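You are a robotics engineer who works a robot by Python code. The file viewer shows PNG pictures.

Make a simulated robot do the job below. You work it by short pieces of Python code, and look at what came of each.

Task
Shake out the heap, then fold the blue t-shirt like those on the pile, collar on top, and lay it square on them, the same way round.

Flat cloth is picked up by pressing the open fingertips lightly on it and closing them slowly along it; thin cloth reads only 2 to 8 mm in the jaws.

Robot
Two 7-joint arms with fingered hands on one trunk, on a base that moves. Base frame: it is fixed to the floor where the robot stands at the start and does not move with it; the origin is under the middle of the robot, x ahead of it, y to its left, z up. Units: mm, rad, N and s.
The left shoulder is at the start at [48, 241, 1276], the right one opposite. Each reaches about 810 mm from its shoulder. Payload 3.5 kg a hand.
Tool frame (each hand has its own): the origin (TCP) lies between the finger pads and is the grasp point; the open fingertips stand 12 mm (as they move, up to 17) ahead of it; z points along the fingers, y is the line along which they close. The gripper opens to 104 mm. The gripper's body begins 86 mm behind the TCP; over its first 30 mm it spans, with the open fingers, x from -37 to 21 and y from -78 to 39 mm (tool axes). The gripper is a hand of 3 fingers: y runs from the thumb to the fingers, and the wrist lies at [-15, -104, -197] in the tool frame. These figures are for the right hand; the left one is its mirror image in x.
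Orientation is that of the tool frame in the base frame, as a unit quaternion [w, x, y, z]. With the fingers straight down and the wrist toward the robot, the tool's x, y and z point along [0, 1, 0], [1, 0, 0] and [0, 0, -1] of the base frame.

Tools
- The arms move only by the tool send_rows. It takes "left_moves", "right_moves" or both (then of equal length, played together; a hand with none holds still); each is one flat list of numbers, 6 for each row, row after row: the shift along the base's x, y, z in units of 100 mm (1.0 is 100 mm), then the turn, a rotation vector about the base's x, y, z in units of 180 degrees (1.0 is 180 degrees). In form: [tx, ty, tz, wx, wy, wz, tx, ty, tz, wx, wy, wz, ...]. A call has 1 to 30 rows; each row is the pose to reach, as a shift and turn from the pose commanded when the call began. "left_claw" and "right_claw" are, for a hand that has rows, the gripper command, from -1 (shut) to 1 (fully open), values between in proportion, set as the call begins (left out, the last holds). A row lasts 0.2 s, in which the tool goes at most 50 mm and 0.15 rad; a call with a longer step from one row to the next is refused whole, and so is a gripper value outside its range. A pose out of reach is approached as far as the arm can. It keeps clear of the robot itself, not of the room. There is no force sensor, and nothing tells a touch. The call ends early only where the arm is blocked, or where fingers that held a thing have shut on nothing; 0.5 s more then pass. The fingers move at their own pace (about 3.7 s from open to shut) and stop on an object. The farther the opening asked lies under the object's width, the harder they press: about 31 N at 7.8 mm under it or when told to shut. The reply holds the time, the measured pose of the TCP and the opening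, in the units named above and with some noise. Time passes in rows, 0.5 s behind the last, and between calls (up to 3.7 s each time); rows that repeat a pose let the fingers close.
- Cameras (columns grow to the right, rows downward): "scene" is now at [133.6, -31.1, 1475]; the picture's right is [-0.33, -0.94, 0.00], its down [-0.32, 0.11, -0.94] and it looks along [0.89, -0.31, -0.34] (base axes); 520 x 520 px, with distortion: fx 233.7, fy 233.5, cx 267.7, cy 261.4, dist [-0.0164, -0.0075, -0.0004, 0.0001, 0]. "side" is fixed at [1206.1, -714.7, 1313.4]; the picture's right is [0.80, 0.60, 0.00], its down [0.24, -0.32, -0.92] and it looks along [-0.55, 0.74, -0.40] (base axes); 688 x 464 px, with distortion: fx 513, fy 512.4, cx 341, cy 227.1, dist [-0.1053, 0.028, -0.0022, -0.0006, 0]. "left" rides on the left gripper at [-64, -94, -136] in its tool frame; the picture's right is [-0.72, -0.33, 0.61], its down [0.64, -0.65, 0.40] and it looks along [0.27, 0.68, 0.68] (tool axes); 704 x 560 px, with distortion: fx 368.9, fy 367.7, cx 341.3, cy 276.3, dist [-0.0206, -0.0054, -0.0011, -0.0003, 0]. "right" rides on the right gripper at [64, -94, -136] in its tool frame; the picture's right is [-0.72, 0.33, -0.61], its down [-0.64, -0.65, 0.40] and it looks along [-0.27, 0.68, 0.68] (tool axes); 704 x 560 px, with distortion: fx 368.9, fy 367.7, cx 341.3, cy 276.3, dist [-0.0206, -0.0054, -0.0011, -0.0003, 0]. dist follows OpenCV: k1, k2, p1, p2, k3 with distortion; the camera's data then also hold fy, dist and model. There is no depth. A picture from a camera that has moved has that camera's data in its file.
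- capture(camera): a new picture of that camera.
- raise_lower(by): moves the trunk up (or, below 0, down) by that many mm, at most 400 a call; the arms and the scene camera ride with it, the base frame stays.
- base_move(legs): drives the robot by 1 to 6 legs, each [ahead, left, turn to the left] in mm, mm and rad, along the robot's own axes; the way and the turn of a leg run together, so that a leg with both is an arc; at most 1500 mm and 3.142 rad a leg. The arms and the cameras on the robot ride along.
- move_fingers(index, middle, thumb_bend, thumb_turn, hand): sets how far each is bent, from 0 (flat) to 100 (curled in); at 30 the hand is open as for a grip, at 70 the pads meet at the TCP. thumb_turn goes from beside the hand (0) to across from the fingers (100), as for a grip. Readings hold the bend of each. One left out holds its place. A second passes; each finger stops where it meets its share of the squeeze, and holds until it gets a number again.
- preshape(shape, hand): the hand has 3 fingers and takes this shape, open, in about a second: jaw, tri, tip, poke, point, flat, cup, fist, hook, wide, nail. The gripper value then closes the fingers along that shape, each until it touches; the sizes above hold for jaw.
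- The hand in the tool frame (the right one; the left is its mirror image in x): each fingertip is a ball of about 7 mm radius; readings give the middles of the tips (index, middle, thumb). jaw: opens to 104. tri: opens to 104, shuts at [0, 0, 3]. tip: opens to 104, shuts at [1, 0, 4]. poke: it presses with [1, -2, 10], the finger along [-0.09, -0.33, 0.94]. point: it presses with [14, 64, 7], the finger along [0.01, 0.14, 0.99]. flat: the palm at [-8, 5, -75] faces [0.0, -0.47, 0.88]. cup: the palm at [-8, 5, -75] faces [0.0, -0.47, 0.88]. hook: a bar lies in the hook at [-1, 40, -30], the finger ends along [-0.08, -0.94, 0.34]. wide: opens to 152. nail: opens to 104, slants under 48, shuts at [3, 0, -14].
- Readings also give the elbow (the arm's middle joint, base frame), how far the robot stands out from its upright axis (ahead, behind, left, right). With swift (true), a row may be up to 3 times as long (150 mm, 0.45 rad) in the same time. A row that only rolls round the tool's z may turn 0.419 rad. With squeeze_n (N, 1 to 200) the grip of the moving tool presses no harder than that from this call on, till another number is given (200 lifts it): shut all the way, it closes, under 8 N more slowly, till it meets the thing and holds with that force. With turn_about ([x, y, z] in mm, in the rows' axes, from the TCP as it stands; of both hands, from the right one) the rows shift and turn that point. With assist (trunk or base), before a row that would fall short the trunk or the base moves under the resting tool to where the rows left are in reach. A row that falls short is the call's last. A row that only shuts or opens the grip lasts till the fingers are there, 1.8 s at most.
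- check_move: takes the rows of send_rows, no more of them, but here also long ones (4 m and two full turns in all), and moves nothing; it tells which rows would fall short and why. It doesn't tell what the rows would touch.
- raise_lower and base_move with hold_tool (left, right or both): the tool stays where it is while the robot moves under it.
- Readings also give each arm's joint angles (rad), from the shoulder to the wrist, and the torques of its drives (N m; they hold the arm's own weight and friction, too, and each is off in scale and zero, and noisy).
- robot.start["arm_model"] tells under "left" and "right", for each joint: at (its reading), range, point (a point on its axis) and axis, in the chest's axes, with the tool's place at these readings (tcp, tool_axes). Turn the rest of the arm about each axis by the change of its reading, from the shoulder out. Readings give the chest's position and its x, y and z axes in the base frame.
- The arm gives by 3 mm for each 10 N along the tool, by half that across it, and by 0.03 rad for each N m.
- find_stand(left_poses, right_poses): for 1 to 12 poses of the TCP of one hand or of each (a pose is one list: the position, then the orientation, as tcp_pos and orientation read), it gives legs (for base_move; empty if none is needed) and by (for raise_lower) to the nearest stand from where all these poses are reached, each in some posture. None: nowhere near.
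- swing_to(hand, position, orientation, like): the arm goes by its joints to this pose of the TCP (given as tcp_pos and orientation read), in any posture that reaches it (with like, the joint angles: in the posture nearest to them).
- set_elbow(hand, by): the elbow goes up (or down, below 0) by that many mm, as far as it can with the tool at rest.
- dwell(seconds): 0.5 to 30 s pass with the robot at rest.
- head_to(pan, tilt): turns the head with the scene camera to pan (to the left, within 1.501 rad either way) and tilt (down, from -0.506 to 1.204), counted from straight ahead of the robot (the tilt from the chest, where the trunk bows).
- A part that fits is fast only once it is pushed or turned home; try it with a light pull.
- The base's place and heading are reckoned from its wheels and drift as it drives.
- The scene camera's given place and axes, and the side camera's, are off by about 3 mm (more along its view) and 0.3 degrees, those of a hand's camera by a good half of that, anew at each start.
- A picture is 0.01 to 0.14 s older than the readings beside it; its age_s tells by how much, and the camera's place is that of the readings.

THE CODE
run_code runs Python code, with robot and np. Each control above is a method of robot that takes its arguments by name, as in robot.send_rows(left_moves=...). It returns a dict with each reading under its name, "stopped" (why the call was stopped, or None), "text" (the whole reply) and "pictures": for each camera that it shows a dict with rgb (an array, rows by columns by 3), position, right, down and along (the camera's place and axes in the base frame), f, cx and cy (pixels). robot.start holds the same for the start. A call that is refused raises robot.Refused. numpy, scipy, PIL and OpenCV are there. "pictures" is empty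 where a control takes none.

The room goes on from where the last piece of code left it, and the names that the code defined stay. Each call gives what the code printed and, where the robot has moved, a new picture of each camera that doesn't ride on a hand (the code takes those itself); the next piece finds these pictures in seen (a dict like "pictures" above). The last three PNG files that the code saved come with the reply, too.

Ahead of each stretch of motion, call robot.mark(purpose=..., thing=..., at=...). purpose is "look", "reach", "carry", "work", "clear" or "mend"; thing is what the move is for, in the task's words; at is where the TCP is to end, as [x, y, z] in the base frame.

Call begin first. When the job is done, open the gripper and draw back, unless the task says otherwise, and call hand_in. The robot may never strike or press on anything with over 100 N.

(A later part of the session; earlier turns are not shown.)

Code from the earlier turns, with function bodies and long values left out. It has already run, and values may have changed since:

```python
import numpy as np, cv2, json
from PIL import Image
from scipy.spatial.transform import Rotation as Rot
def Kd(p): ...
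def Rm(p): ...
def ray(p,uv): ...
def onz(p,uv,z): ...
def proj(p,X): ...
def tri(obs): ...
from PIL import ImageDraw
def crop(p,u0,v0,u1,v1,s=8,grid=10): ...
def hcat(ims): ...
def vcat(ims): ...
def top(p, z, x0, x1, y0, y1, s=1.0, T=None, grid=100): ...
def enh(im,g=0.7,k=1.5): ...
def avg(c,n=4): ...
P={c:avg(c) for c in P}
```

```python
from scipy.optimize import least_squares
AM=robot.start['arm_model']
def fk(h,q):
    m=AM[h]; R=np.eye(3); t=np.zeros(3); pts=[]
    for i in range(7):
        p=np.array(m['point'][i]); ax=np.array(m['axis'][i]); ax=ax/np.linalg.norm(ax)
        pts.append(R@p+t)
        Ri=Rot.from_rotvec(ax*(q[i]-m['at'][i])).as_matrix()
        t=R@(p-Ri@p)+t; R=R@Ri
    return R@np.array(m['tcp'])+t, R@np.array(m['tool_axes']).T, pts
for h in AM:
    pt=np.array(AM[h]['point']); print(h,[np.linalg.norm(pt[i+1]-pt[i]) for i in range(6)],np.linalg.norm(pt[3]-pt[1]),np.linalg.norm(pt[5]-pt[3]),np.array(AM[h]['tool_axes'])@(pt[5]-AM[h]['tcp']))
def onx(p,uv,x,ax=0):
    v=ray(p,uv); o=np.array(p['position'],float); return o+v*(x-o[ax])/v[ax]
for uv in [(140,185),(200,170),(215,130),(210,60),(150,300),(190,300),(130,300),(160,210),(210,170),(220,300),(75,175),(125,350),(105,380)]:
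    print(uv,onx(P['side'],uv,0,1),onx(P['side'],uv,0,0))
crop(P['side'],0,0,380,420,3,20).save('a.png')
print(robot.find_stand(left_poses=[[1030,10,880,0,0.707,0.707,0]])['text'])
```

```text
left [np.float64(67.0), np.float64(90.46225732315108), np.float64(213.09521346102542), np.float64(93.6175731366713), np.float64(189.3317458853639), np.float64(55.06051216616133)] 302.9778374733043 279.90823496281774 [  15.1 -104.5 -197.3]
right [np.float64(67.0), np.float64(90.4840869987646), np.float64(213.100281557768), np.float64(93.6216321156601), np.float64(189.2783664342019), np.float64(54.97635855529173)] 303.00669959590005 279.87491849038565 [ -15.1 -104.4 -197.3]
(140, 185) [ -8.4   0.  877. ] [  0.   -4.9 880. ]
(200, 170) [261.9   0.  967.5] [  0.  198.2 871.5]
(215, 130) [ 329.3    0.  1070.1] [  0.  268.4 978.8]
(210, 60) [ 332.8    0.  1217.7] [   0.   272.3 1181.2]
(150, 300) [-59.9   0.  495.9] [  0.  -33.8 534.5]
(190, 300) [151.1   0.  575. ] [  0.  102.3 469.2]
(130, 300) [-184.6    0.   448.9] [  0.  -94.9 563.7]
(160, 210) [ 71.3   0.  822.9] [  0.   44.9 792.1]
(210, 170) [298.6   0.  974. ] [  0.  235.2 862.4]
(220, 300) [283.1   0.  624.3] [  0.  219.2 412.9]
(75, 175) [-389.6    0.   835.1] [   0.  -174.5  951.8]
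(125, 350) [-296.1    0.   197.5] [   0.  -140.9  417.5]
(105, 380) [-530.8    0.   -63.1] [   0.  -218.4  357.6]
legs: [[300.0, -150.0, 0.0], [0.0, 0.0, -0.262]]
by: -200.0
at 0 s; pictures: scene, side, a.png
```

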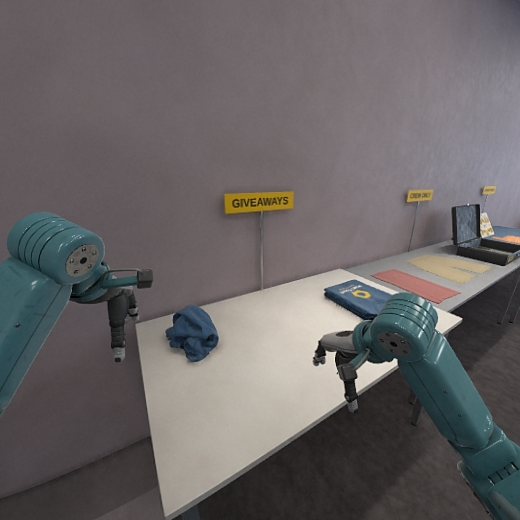

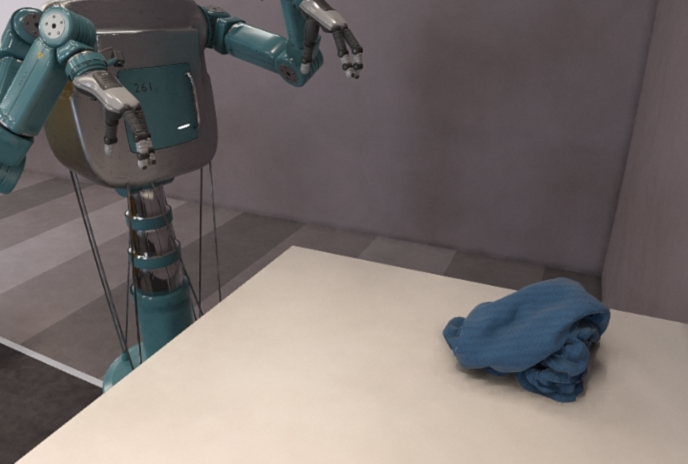

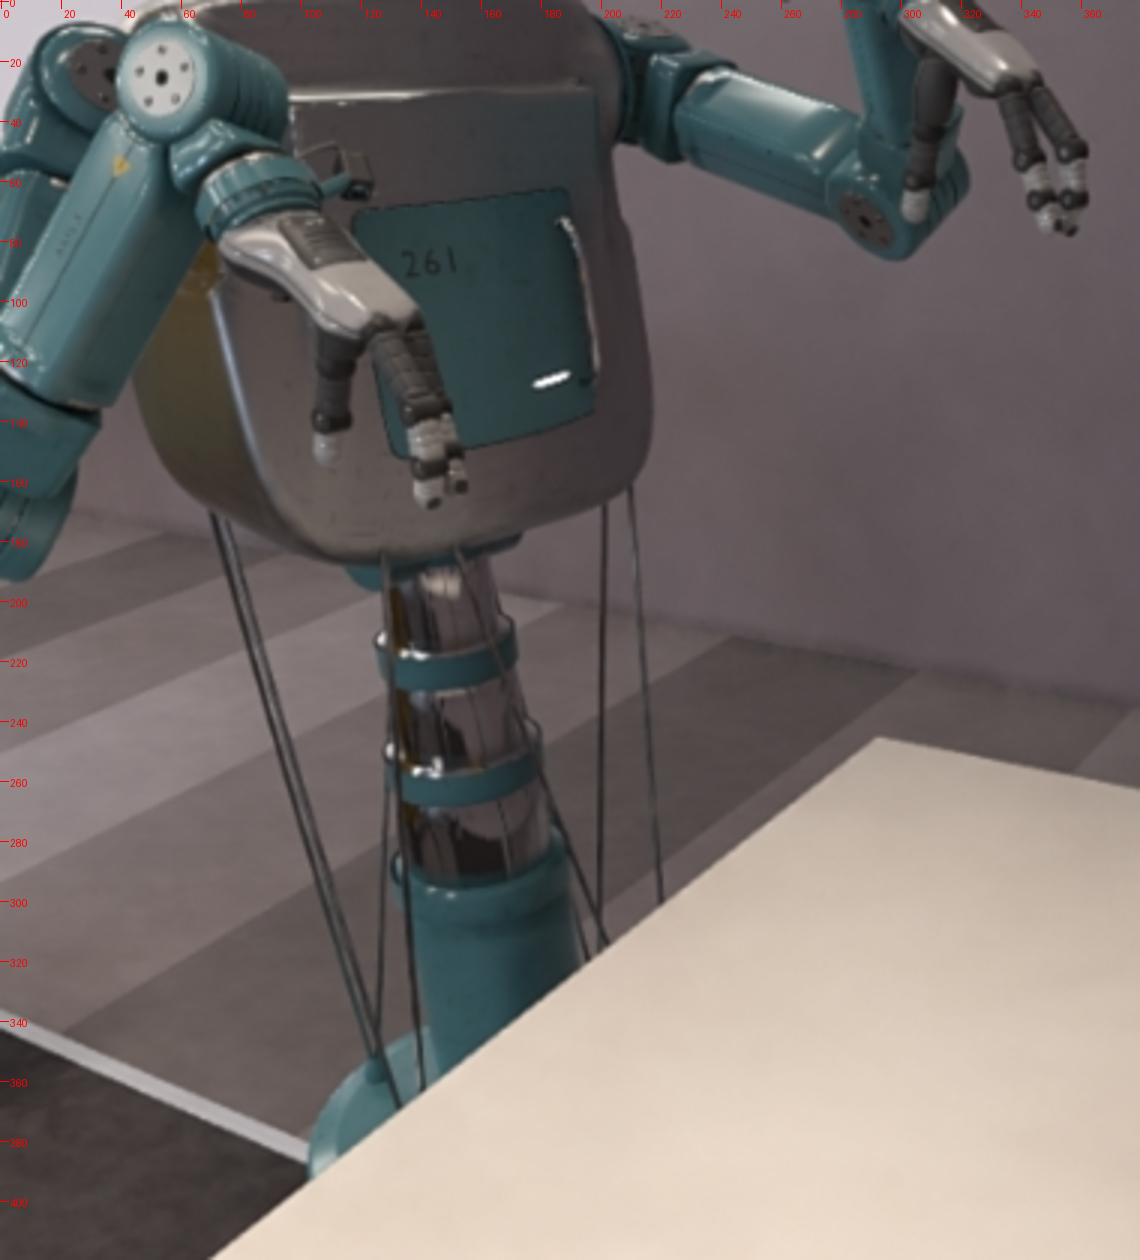

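```python
ZT=797.
TH0=np.arctan2(760-458,88+1322); O0=np.array([458.,88.])
print(TH0*1000)
TF={'O':O0.copy(),'th':TH0}
def T2B(X,F=None):
    F=F or TF; X=np.array(X,float); c,s=np.cos(F['th']),np.sin(F['th']); Y=X.copy()
    Y[...,0]=F['O'][0]+c*X[...,0]-s*X[...,1]; Y[...,1]=F['O'][1]+s*X[...,0]+c*X[...,1]; return Y
def B2T(X,F=None):
    F=F or TF; X=np.array(X,float); c,s=np.cos(F['th']),np.sin(F['th']); Y=X.copy()
    dx=X[...,0]-F['O'][0]; dy=X[...,1]-F['O'][1]
    Y[...,0]=c*dx+s*dy; Y[...,1]=-s*dx+c*dy; return Y
TF0={'O':O0.copy(),'th':TH0}
S=robot.start
P0=dict(P)
def leg_to(a,b,hd=0.):
    x,y,h=S['robot x, y, heading']; g=T2B([a,b,0]); d=g[:2]-[x,y]
    d=np.array([np.cos(h)*d[0]+np.sin(h)*d[1],-np.sin(h)*d[0]+np.cos(h)*d[1]]); t=TF['th']+hd-h
    if abs(t)<1e-4: return [float(d[0]),float(d[1]),0.]
    M=np.array([[np.sin(t),-(1-np.cos(t))],[1-np.cos(t),np.sin(t)]])/t
    u=np.linalg.solve(M,d); return [float(u[0]),float(u[1]),float(t)]
leg=leg_to(-200,-400); print(leg)
robot.mark(purpose='reach',thing='the heap (blue t-shirt)',at=[1000,20,890])
S=robot.base_move(legs=[leg]); print(S['text'])
P={c:avg(c) for c in P}
Image.fromarray(P['scene']['rgb']).resize((1300,1300),Image.BICUBIC).save('a.png')
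Image.fromarray(P['left']['rgb']).save('b.png')
Image.fromarray(P['right']['rgb']).save('c.png')
```

```text
210.99646215843657
[307.8049007314676, -380.9557534500227, 0.21299646215843657]
clock: 3.0
left_tcp_pos: [866.9, -129.3, 1203.8]
left_orientation: [0.0, 0.625, 0.781, -0.002]
left_finger_gap: 103.6
left_shape: jaw
left_bend: [30.0, 30.0, 30.0, 97.0]
left_fingertips: [[-6.0, 58.7, 2.7], [10.8, 58.9, 4.4], [0.1, -58.8, 2.4]]
left_joint angles: [1.302, 0.126, -0.59, 1.599, 0.447, -2.007, 0.661]
left_joint torques: [14.11, 1.17, 4.06, 2.22, -0.07, 0.6, 0.11]
left_elbow: [617.0, -15.0, 1197.0]
right_tcp_pos: [815.8, -521.0, 1094.4]
right_orientation: [0.001, 0.626, 0.78, 0.001]
right_finger_gap: 103.6
right_shape: jaw
right_bend: [30.0, 30.0, 30.0, 97.0]
right_fingertips: [[6.1, 57.5, 2.7], [-9.7, 59.4, 3.6], [0.6, -58.5, 2.7]]
right_joint angles: [0.588, 0.621, -0.12, 2.347, 0.66, -2.004, 0.553]
right_joint torques: [7.79, 4.72, 3.19, 1.88, -0.29, 0.52, 0.11]
right_elbow: [620.0, -706.0, 1075.0]
trunk travel left (down, up): [-372.0, 382.0]
robot x, y, heading: [344.8, -340.5, 0.215]
stands out: [640.0, 240.0, 330.0, 490.0]
chest position: [368.3, -337.8, 1277.9]
chest axes: [[0.9737, 0.2146, -0.0765], [-0.2152, 0.9766, -0.0004], [0.0746, 0.0169, 0.9971]]
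head pan, tilt: [-0.34, 0.344]
at 3 s; pictures: scene, side, a.png, b.png, c.png
```

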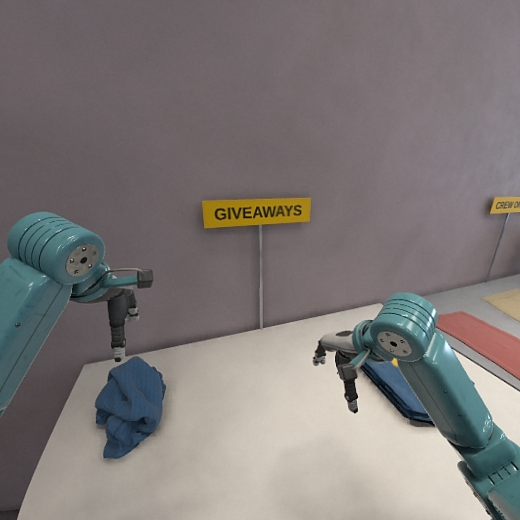

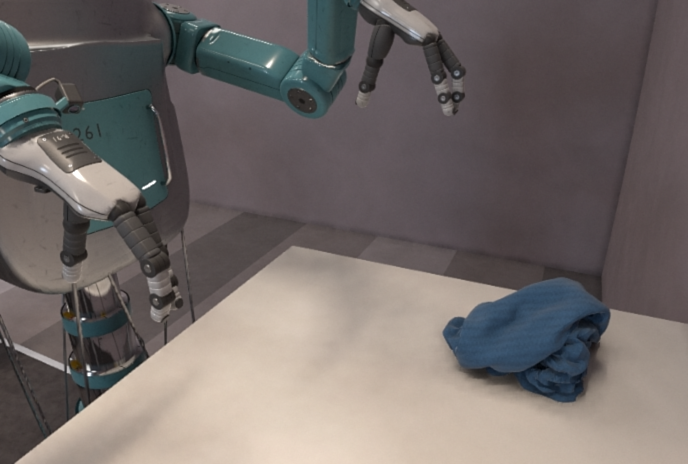

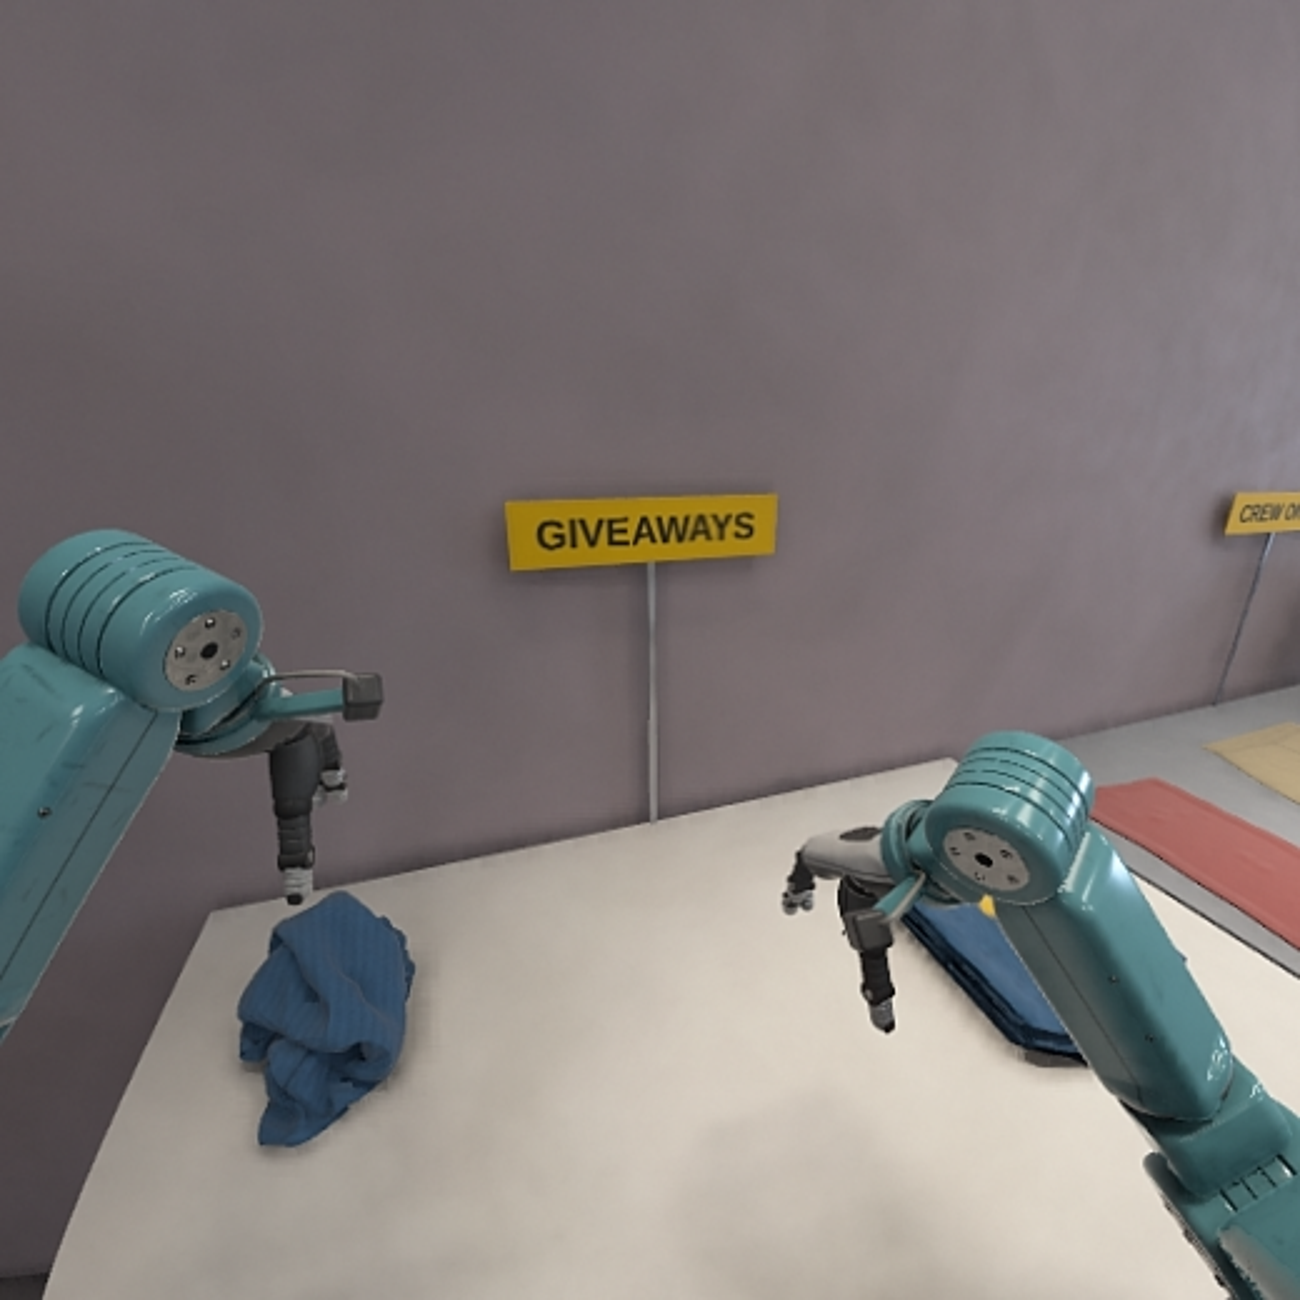

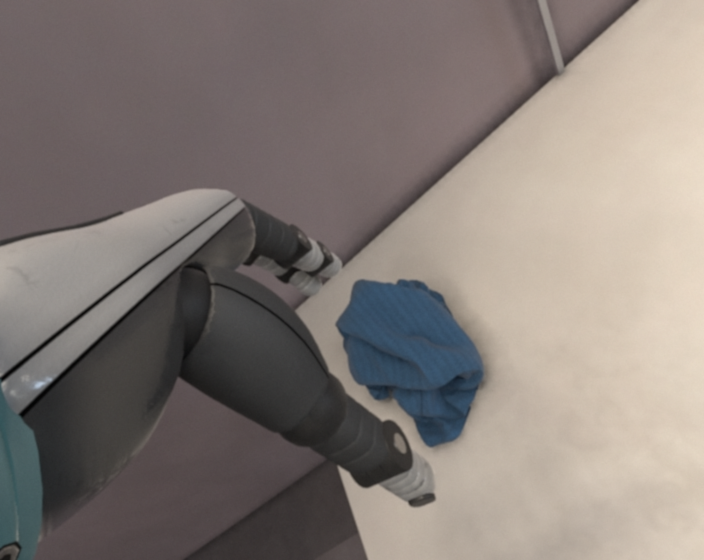

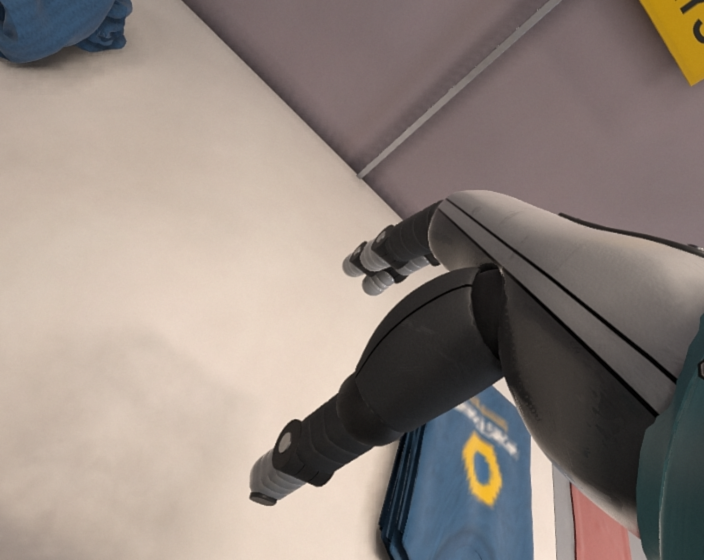

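```python
P1=dict(P)
TL,TD=1442.,833.
def overlay(p,F=None,pts=None,s=1):
    im=Image.fromarray(p['rgb']); im=im.resize((im.width*s,im.height*s),Image.BICUBIC); d=ImageDraw.Draw(im)
    C=np.array([[0,0,ZT],[TD,0,ZT],[TD,-TL,ZT],[0,-TL,ZT],[0,0,ZT]])
    for i in range(4):
        L=np.linspace(C[i],C[i+1],60); uv=(proj(p,T2B(L,F))+.5)*s
        for u,v in uv: d.ellipse([u-1,v-1,u+1,v+1],fill=(255,0,0))
    return im
hcat([overlay(P['scene'],s=1),overlay(P['left'])]).save('a.png')
enh(crop(P['left'],325,265,495,455,5)).save('b.png')
enh(crop(P['scene'],85,345,180,470,8)).save('c.png')
```

```text
at 3 s; pictures: a.png, b.png, c.png
```

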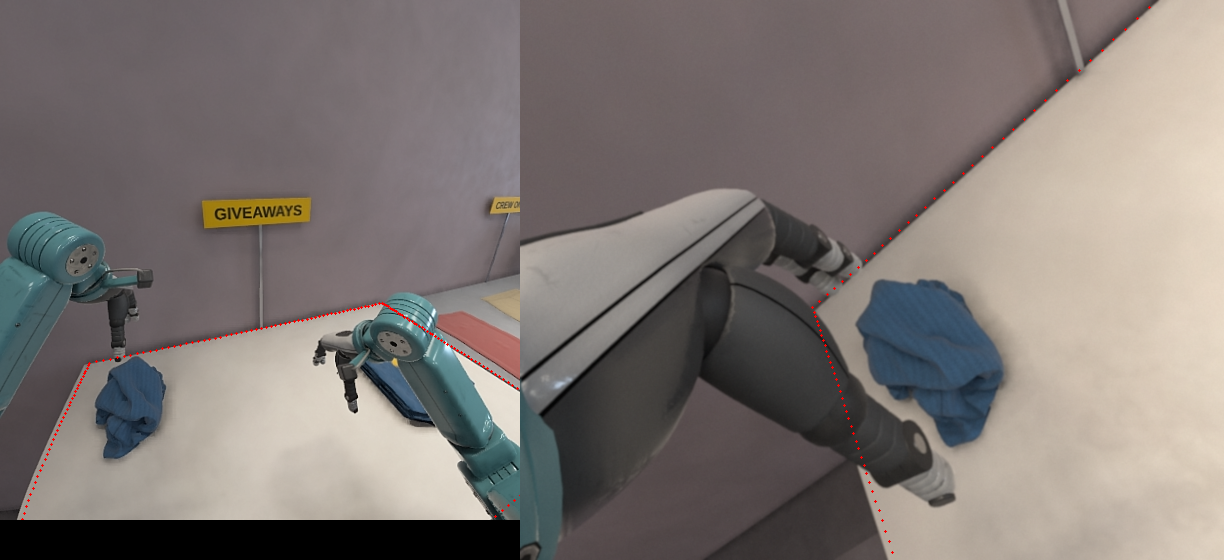

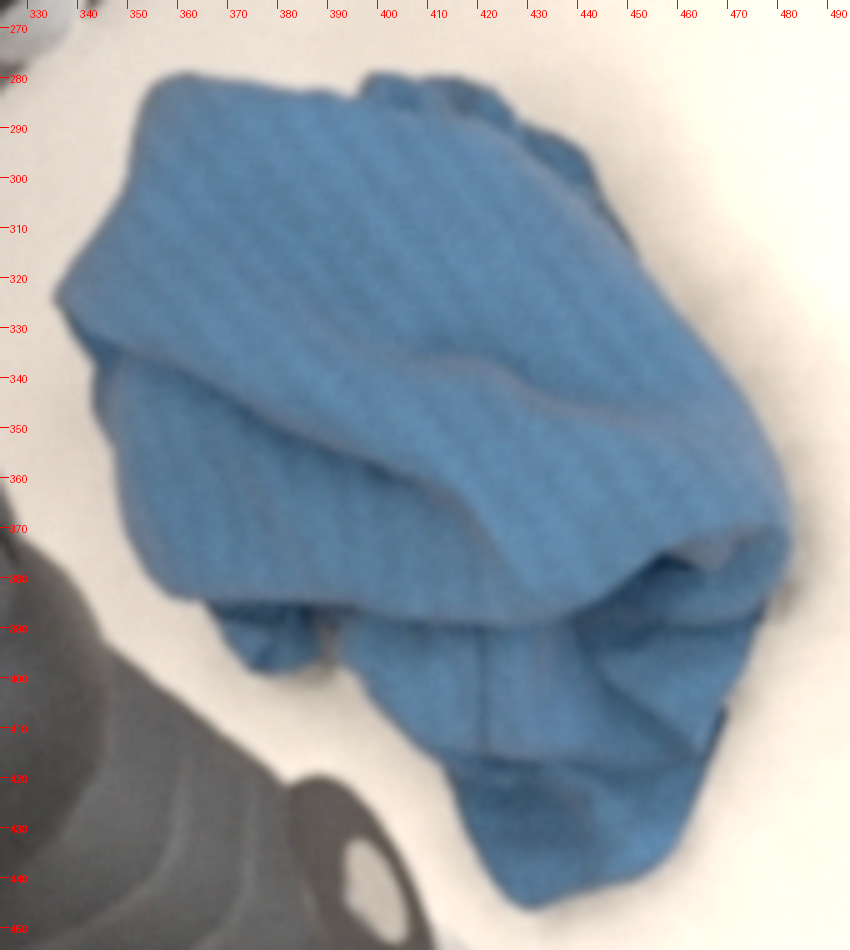

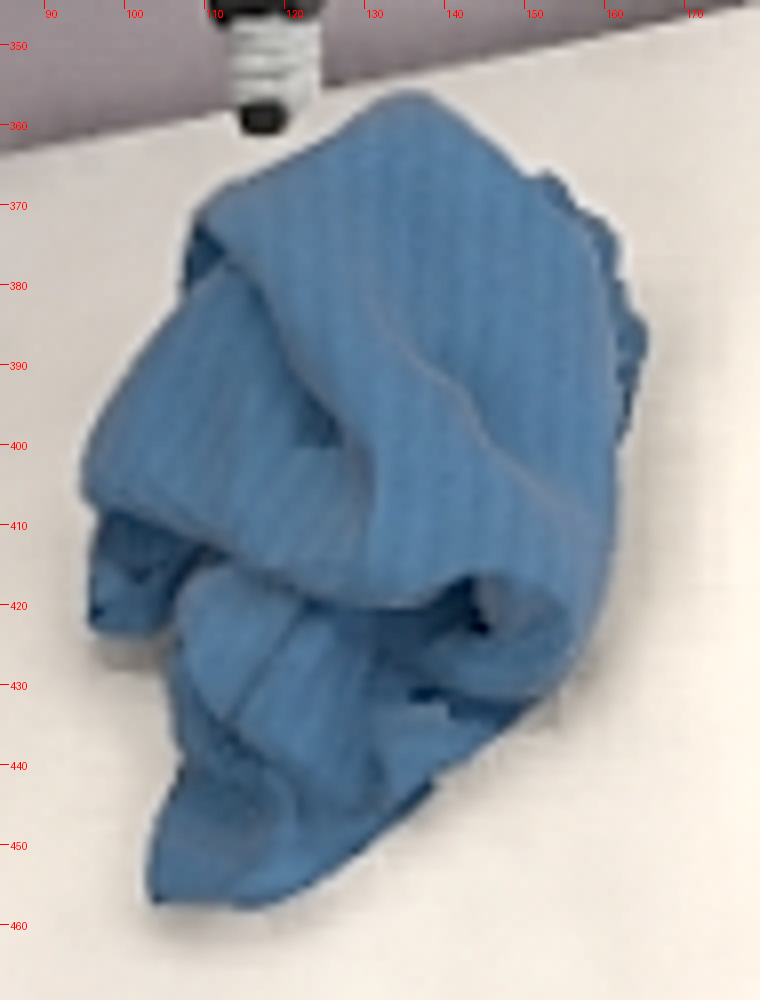

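```python
from scipy.ndimage import map_coordinates, gaussian_filter
def edge_pts(p,F,w=8,edges=(0,1,2,3)):
    g=gaussian_filter(p['rgb'][...,0].astype(float),0.6); H,W=g.shape; out=[]
    C=np.array([[0,0,ZT],[TD,0,ZT],[TD,-TL,ZT],[0,-TL,ZT],[0,0,ZT]]); N=np.array([[0,-1,0],[-1,0,0],[0,1,0],[1,0,0]])
    for i in edges:
        L=np.linspace(C[i],C[i+1],70)[2:-2]; uv=proj(p,T2B(L,F)); ut=proj(p,T2B(L+(C[i+1]-C[i])*1e-3,F)); un=proj(p,T2B(L+N[i],F))
        for a,b,c in zip(uv,ut,un):
            if not(w+4<a[0]<W-w-4 and w+4<a[1]<H-w-4): continue
            t=(b-a)/np.linalg.norm(b-a); n=np.array([-t[1],t[0]]); n*=np.sign(n@(c-a))
            ss=np.arange(-w,w+.01,.25); pr=map_coordinates(g,[a[1]+n[1]*ss,a[0]+n[0]*ss],order=3,prefilter=False)
            d=np.gradient(pr); k=np.argmax(d)
            if k<6 or k>len(ss)-10: continue
            ins=pr[min(k+10,len(ss)-1)]
            if d[k]<2.5 or ins<125: continue
            out.append((i,a+n*ss[k]))
    return out
def eres(p,e,F,z,td,tl):
    r=[]
    for i,uv in e:
        X=onz(p,uv,z); q=B2T(X,F); dist=np.linalg.norm(X-p['position'])
        r.append([q[1],q[0]-td,q[1]+tl,q[0]][i]*700/dist*abs(ray(p,uv)[2])/0.7)
    return r
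def fit_table(ps,F=None,w=10):
    F=dict(F or TF)
    for ww in (w,5):
        E=[edge_pts(p,F,ww) for p in ps]
        f=lambda x:np.concatenate([eres(p,e,{'O':x[:2],'th':x[2]/1000},ZT,TD,TL) for p,e in zip(ps,E)])
        r=least_squares(f,[*F['O'],F['th']*1000],loss='cauchy',f_scale=2)
        F={'O':r.x[:2],'th':r.x[2]/1000}
    print('table',r.x,'n',[np.bincount([i for i,_ in e],minlength=4) for e in E],'med',np.median(abs(r.fun)))
    return F
F0=fit_table(list(P0.values()),TF0); F1=fit_table([P1[c] for c in ('scene','left','right')],TF0,14)
E0={c:edge_pts(P0[c],F0,5) for c in P0}; E1={c:edge_pts(P1[c],F1,5) for c in ('scene','left','right')}
def f(x):
    A={'O':x[:2],'th':x[2]/1000};B={'O':x[3:5],'th':x[5]/1000}
    return np.concatenate([eres(P0[c],E0[c],A,*x[6:]) for c in E0]+[eres(P1[c],E1[c],B,*x[6:]) for c in E1])
r=least_squares(f,[*F0['O'],F0['th']*1000,*F1['O'],F1['th']*1000,ZT,TD,TL],loss='cauchy',f_scale=2); print(r.x,np.median(abs(r.fun)))
```

```text
table [456.7  87.7 213.6] n [array([66, 59, 51, 41]), array([51,  0,  0, 32]), array([66, 25,  0,  0]), array([13, 32,  0, 49])] med 0.8147735244377933
table [447.4  93.8 222.3] n [array([38, 63, 25,  0]), array([10, 36,  0,  0]), array([ 0, 28, 16,  0])] med 0.8034879900665151
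[ 456.4   87.6  213.4  447.1   93.7  222.   797.7  832.6 1442.5] 0.6038677989529324
at 3 s; pictures: none, as the robot has not moved
```

```python
ZT,TD,TL=797.7,832.6,1442.5
TF0={'O':r.x[:2].copy(),'th':r.x[2]/1000}; TF={'O':r.x[3:5].copy(),'th':r.x[5]/1000}
def Rz(t): return Rot.from_rotvec([0,0,t]).as_matrix()
def toT(p,F):
    q=dict(p); R=Rz(-F['th']); q['position']=B2T(p['position'],F)
    for k in('right','down','along'): q[k]=R@np.array(p[k])
    q['raw']=p; return q
def cam(c,n=3): return toT(avg(c,n),TF0 if c=='side' else TF)
def cams(n=3): return {c:cam(c,n) for c in('scene','side','left','right')}
Q0={c:toT(P0[c],TF0) for c in P0}; Q1={c:toT(P1[c],TF0 if c=='side' else TF) for c in P1}
def q2R(q): return Rot.from_quat([q[1],q[2],q[3],q[0]]).as_matrix()
def R2q(R): q=Rot.from_matrix(R).as_quat(); return [float(q[3]),float(q[0]),float(q[1]),float(q[2])]
def poseT(h,s=None):
    s=s or S; return B2T(s[h+'_tcp_pos']), Rz(-TF['th'])@q2R(s[h+'_orientation'])
RD=np.array([[0,1,0],[1,0,0],[0,0,-1.]]).T
def ori(yaw=0,pitch=0,roll=0):
    # yaw about z (deg, +left), pitch: fingers swing forward, roll: about the hand's heading
    return Rz(np.radians(yaw))@Rot.from_rotvec([np.radians(roll),0,0]).as_matrix()@Rot.from_rotvec([0,-np.radians(pitch),0]).as_matrix()@RD
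def stat():
    x,y,h=S['robot x, y, heading']; print('t',S['clock'],'stopped',S['stopped'],'base',B2T([x,y,0])[:2],round(np.degrees(h-TF['th']),1),'chest',B2T(S['chest position']),'pitch',round(S['chest axes'][2][0]*1,3),round(S['chest axes'][0][2],3))
    for hd in('left','right'):
        p,R=poseT(hd); print(hd,p,'z',np.round(R[:,2],2).tolist(),'y',np.round(R[:,1],2).tolist(),'gap',S[hd+'_finger_gap'],'q',np.round(S[hd+'_joint angles'],2).tolist(),'tq',S[hd+'_joint torques'],'elb',B2T(S[hd+'_elbow']))
stat()
print('seam top',tri([(Q1['scene'],(122.5,420.5)),(Q1['left'],(421,391)),(Q0['left'],(437,182)),(Q0['right'],(251,53))]))
print('seam bot',tri([(Q1['scene'],(112.5,434)),(Q1['left'],(421,415)),(Q0['left'],(441,202.5)),(Q0['right'],(230,57))]))
print('notch',tri([(Q1['scene'],(143,416.5)),(Q1['left'],(457,375)),(Q0['left'],(466,151)),(Q0['right'],(276,73))]))
print('ridge',tri([(Q1['scene'],(131,401)),(Q1['left'],(416,364)),(Q0['left'],(429,154))]))
print('corner',tri([(Q1['scene'],(95,406)),(Q1['left'],(359,383)),(Q0['left'],(381,205))]))
print('peak',tri([(Q1['scene'],(135,356)),(Q1['left'],(358,280)),(Q0['left'],(405,119))]))
print('peak2',tri([(Q1['scene'],(109,371)),(Q1['left'],(336,324)),(Q0['left'],(360,163))]))
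print('near tip',tri([(Q1['scene'],(103.5,457)),(Q1['left'],(430,446)),(Q0['left'],(450,229)),(Q0['right'],(203,70))]))
```

```text
t 3.0 stopped None base [-195.4 -401. ] -0.4 chest [-171.9 -403.6 1277.9] pitch 0.075 -0.076
left [ 360.4 -310.  1203.8] z [-0.0, -0.0, -1.0] y [1.0, -0.0, -0.0] gap 103.6 q [1.3, 0.13, -0.59, 1.6, 0.45, -2.01, 0.66] tq [14.11, 1.17, 4.06, 2.22, -0.07, 0.6, 0.11] elb [ 141.8 -143.4 1197. ]
right [ 224.3 -680.8 1094.4] z [0.0, -0.0, -1.0] y [1.0, -0.0, 0.0] gap 103.6 q [0.59, 0.62, -0.12, 2.35, 0.66, -2.0, 0.55] tq [7.79, 4.72, 3.19, 1.88, -0.29, 0.52, 0.11] elb [  -7.4 -818.1 1075. ]
seam top (array([ 474.7, -214.6,  860.7]), [3.0275209616590573, 0.9849332166289304, 2.081066071810347, 0.3442174514050743])
seam bot (array([ 454.7, -190.9,  841.8]), [5.2640129521633, 1.1502172928653585, 3.38928573884916, 0.882243562322461])
notch (array([ 454.4, -271.7,  876.5]), [4.38354425898181, 2.5321997380250787, 6.25634335371292, 6.697696769618341])
ridge (array([ 492.7, -239.7,  901.2]), [4.149139477077095, 2.5576679561923745, 2.1166828531152784])
corner (array([ 548. , -128.5,  860.3]), [3.7780122126149487, 4.714369748805207, 2.679618953300369])
peak (array([ 583.5, -256.1,  964.3]), [14.920252601492676, 23.169049423787648, 37.49098362608056])
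peak2 (array([ 618.5, -163.3,  916. ]), [2.7429921810094844, 0.48196516620645824, 3.1009064077191373])
near tip (array([ 425.5, -167.2,  807. ]), [3.7666292044447562, 2.633502074359027, 1.6570349101637325, 0.3746210401979711])
at 3 s; pictures: none, as the robot has not moved
```

```python
from scipy.interpolate import PchipInterpolator
from scipy.spatial.transform import Slerp
CMD={}
def sync():
    for h in('left','right'): CMD[h]=poseT(h)
sync()
def plan(W,step=42,rstep=0.13,ns=None,smooth=True):
    # W: hand -> list of (pos,R or None); returns hand -> list of poses (table frame)
    n=len(next(iter(W.values()))); K={}
    for h,w in W.items():
        ps=[CMD[h][0]];Rs=[CMD[h][1]]
        for p,R in w:
            ps.append(ps[-1] if p is None else np.array(p,float));Rs.append(Rs[-1] if R is None else R)
        K[h]=(np.array(ps),Rot.from_matrix(np.array(Rs)))
    st=np.broadcast_to(step,(n,))
    cnt=np.array(ns) if ns is not None else np.array([max(1,int(np.ceil(max(max(np.linalg.norm(ps[i+1]-ps[i])/st[i],(Rs[i+1]*Rs[i].inv()).magnitude()/rstep) for ps,Rs in K.values())))) for i in range(n)])
    while True:
        t=np.concatenate([[0],np.cumsum(cnt)]); tt=np.arange(0,t[-1]+1); out={}; bad=set()
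        for h,(ps,Rs) in K.items():
            pp=PchipInterpolator(t,ps)(tt) if smooth and n>1 else np.stack([np.interp(tt,t,ps[:,k]) for k in range(3)],1)
            RR=Slerp(t,Rs)(tt).as_matrix(); out[h]=list(zip(pp[1:],RR[1:]))
            for j in np.where(np.linalg.norm(np.diff(pp,axis=0),axis=1)>49.5)[0]: bad.add(np.searchsorted(t,j,side='right')-1)
        if not bad or ns is not None: return out
        for i in bad: cnt[i]+=1
def rows(h,poses,c=None):
    p0,R0=c or CMD[h]; B=Rz(TF['th']); o=[]
    for p,R in poses: o+=list(B@(p-p0)/100)+list(B@Rot.from_matrix(R@R0.T).as_rotvec()/np.pi)
    return [float(x) for x in o]
def check(W,**k):
    pl=plan(W,**k); n=len(next(iter(pl.values()))); idx=np.unique(np.linspace(0,n-1,min(n,30)).round().astype(int))
    r=robot.check_move(**{h+'_moves':rows(h,[pl[h][i] for i in idx]) for h in pl}); print(n,'rows:',r['text']); return r
def claw(g): return float(np.clip(g/104*2-1,-1,1))
def play(pl,gap=None,**kw):
    global S
    n=len(next(iter(pl.values()))); nc=-(-n//30); cuts=np.linspace(0,n,nc+1).round().astype(int)
    for i,j in zip(cuts[:-1],cuts[1:]):
        a={h+'_moves':rows(h,pl[h][i:j]) for h in pl}
        if gap and i==0: a.update({h+'_claw':claw(g) for h,g in gap.items()})
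        S=robot.send_rows(**a,**kw)
        for h in pl: CMD[h]=pl[h][j-1]
        if S['stopped']:
            print('STOPPED',S['text'][-600:]); sync(); return False
    return True
def go(W,gap=None,step=42,rstep=0.13,ns=None,smooth=True,**kw): return play(plan(W,step,rstep,ns,smooth),gap,**kw)
def grip(gap,n=1,**kw): return play({h:[CMD[h]]*n for h in gap},gap,**kw)
def mark(purpose,thing,at): robot.mark(purpose=purpose,thing=thing,at=[float(x) for x in T2B(at)])
R1=ori(15,10)
check({'left':[((430,-205,930),R1),((452,-200,828),R1),((430,-230,1000),None),((330,-380,1750),ori(-35,80))]})
mark('reach','the heap',(452,-200,828))
S=robot.head_to(pan=0.0,tilt=0.55)
go({'left':[((432,-205,935),R1)]},gap={'left':62})
stat(); Q=cams()
def draw(p,pts,s=1,col=(255,0,0)):
    im=Image.fromarray(p['rgb']); im=im.resize((im.width*s,im.height*s),Image.BICUBIC); d=ImageDraw.Draw(im)
    for u,v in (proj(p,pts)+.5)*s: d.ellipse([u-2,v-2,u+2,v+2],fill=col)
    return im
def tips(p,R,g): return [p+R@np.array(v) for v in([0,-g/2-7,3],[0,0,0],[0,g/2+7,3])]
draw(Q['left'],tips(np.array([452,-200,850]),R1,62),2).save('a.png')
```

```text
35 rows: every row is in reach
left fingertips at the last pose, as now bent (base frame): [[863.0, -215.0, 1806.0], [871.0, -200.0, 1807.0], [846.0, -201.0, 1691.0]]
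t 6.3 stopped None base [-195.1 -401.5] -0.4 chest [-171.2 -404.5 1278.4] pitch 0.075 -0.077
left [ 433.2 -205.6  934.2] z [0.17, 0.04, -0.98] y [0.95, 0.25, 0.17] gap 63.4 q [0.83, 0.37, -0.79, 1.4, 0.1, -1.24, 0.96] tq [13.72, 2.01, 4.54, 3.4, -0.32, 0.4, 0.16] elb [  63.3  -73.4 1081. ]
right [ 225.1 -681.6 1094.1] z [0.0, 0.0, -1.0] y [1.0, -0.0, 0.0] gap 103.6 q [0.59, 0.62, -0.12, 2.35, 0.66, -2.0, 0.55] tq [8.08, 4.56, 3.24, 1.77, -0.21, 0.53, 0.11] elb [  -7.7 -819.1 1075. ]
at 6 s; pictures: scene, side, a.png
```

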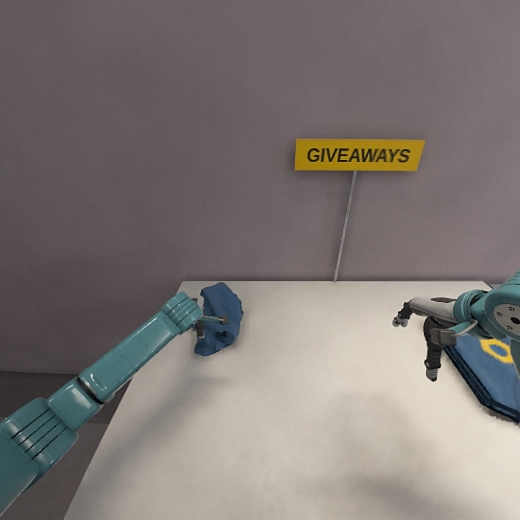

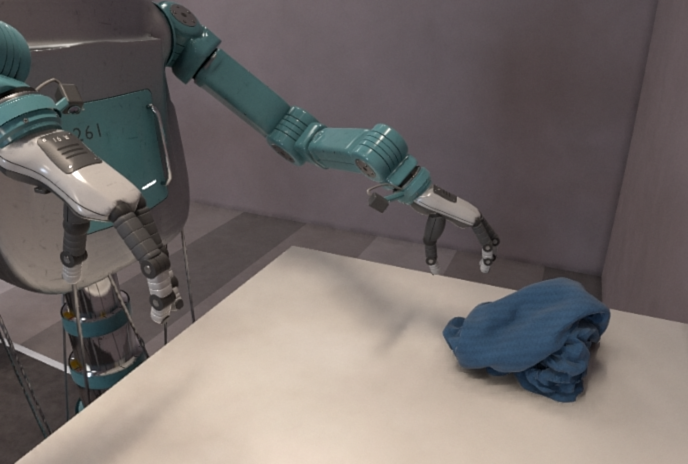

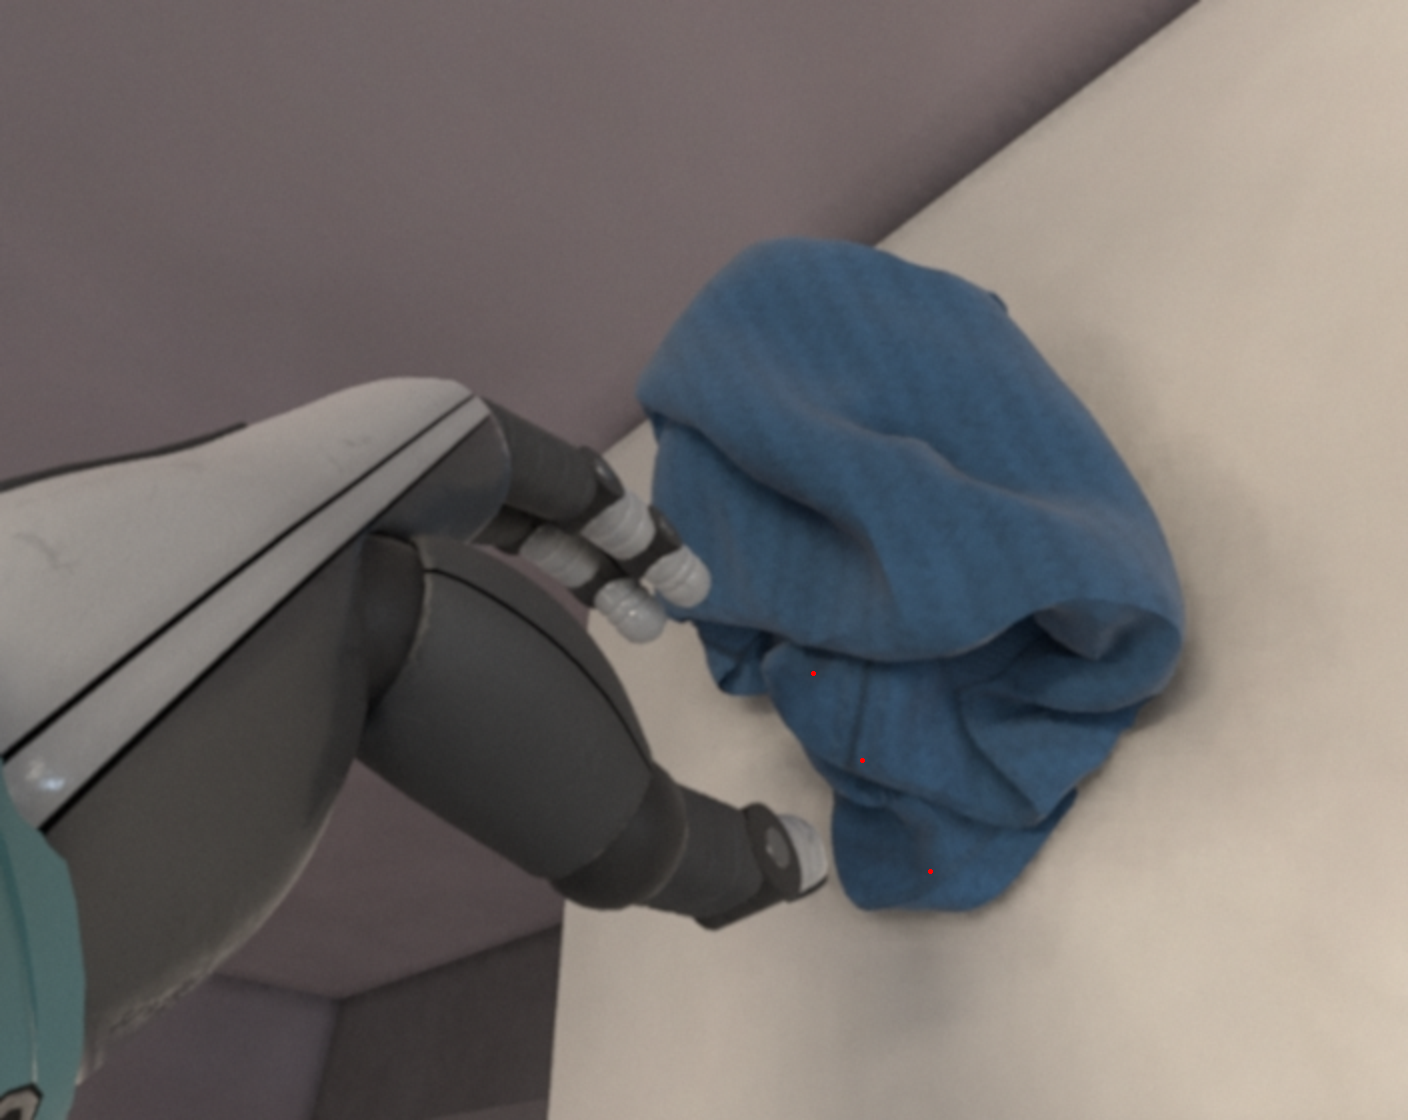

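```python
go({'left':[((451,-200,824),R1)]},step=30)
grip({'left':0})
stat()
mark('work','shake out the heap',(330,-380,1730))
go({'left':[((435,-215,980),ori(10,15)),((390,-290,1330),ori(-15,45)),((330,-380,1730),ori(-35,80))]},step=[35,45,45])
stat(); Q=cams()
hcat([Image.fromarray(Q['left']['rgb']),Image.fromarray(Q['right']['rgb'])]).save('a.png')
```

```text
t 10.9 stopped None base [-195.1 -401.5] -0.4 chest [-171.2 -404.5 1278.4] pitch 0.075 -0.077
left [ 451.3 -201.1  824.7] z [0.17, 0.05, -0.98] y [0.95, 0.25, 0.17] gap 0.0 q [0.81, 0.23, -0.82, 0.94, -0.03, -0.86, 1.03] tq [13.16, 2.33, 3.24, 2.78, -0.02, 0.23, 0.06] elb [  63.8 -116.6 1068. ]
right [ 225.1 -681.6 1094. ] z [0.0, 0.0, -1.0] y [1.0, -0.0, 0.0] gap 103.6 q [0.59, 0.62, -0.12, 2.35, 0.66, -2.0, 0.55] tq [8.13, 4.67, 3.19, 1.92, -0.19, 0.45, 0.08] elb [  -7.7 -819.1 1075. ]
t 16.5 stopped None base [-195.1 -401.4] -0.4 chest [-171.  -404.3 1278.5] pitch 0.075 -0.077
left [ 331.3 -380.4 1729.8] z [0.81, -0.56, -0.17] y [0.14, -0.1, 0.98] gap 0.0 q [2.04, 0.18, -0.59, 1.25, 0.7, -0.81, 0.48] tq [13.14, 2.32, 4.1, 0.29, -0.19, 1.1, 0.18] elb [ 118.9 -127.  1413. ]
right [ 225.3 -681.3 1094.1] z [-0.0, -0.0, -1.0] y [1.0, -0.0, -0.0] gap 103.6 q [0.59, 0.62, -0.12, 2.35, 0.66, -2.0, 0.55] tq [7.66, 4.29, 3.44, 1.62, -0.26, 0.53, 0.08] elb [  -7.7 -819.1 1075. ]
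at 18 s; pictures: scene, side, a.png
```

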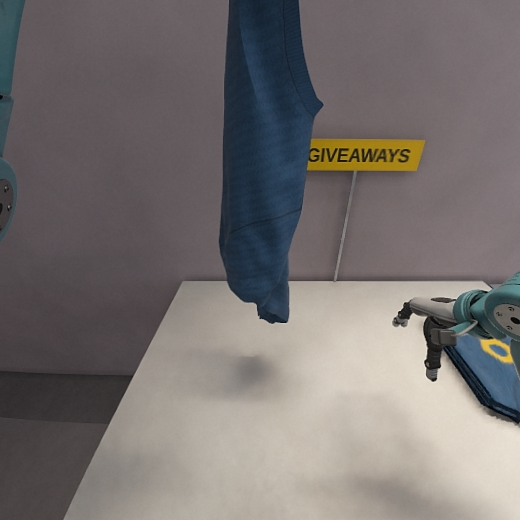

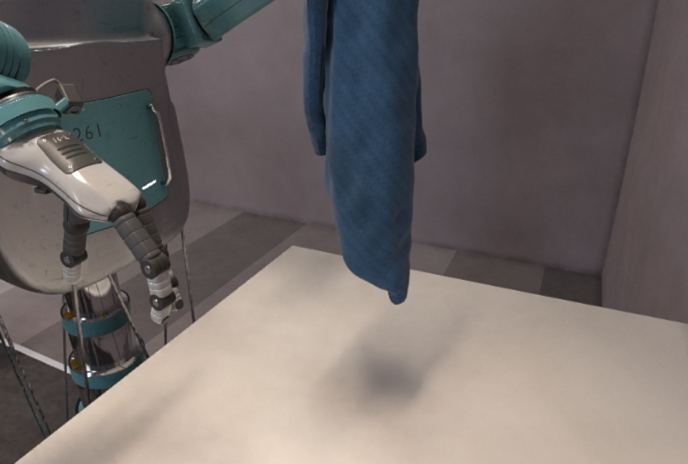

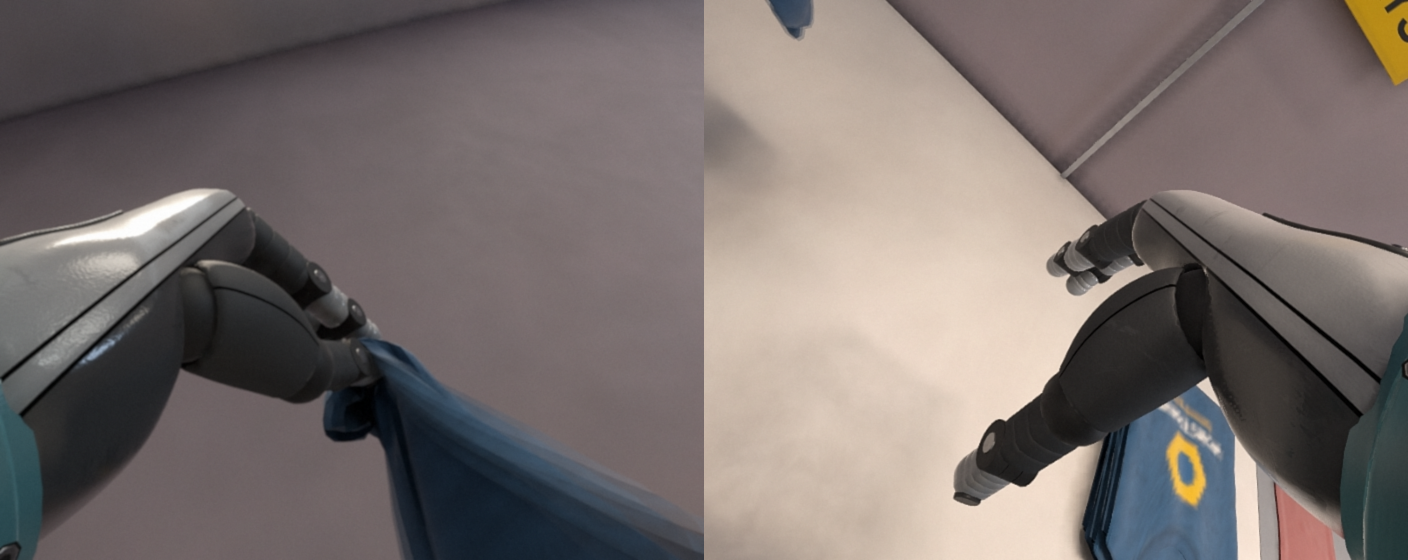

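```python
Q=cams(5); Q2=Q
enh(crop(Q['scene'],190,0,360,340,4,20),0.6,1.6).save('a.png')
enh(crop(Q['side'],280,0,450,320,4,20),0.6,1.6).save('b.png')
enh(crop(Q['left'],290,300,704,560,3,20),0.55,1.7).save('c.png')
```

```text
at 23 s; pictures: a.png, b.png, c.png
```

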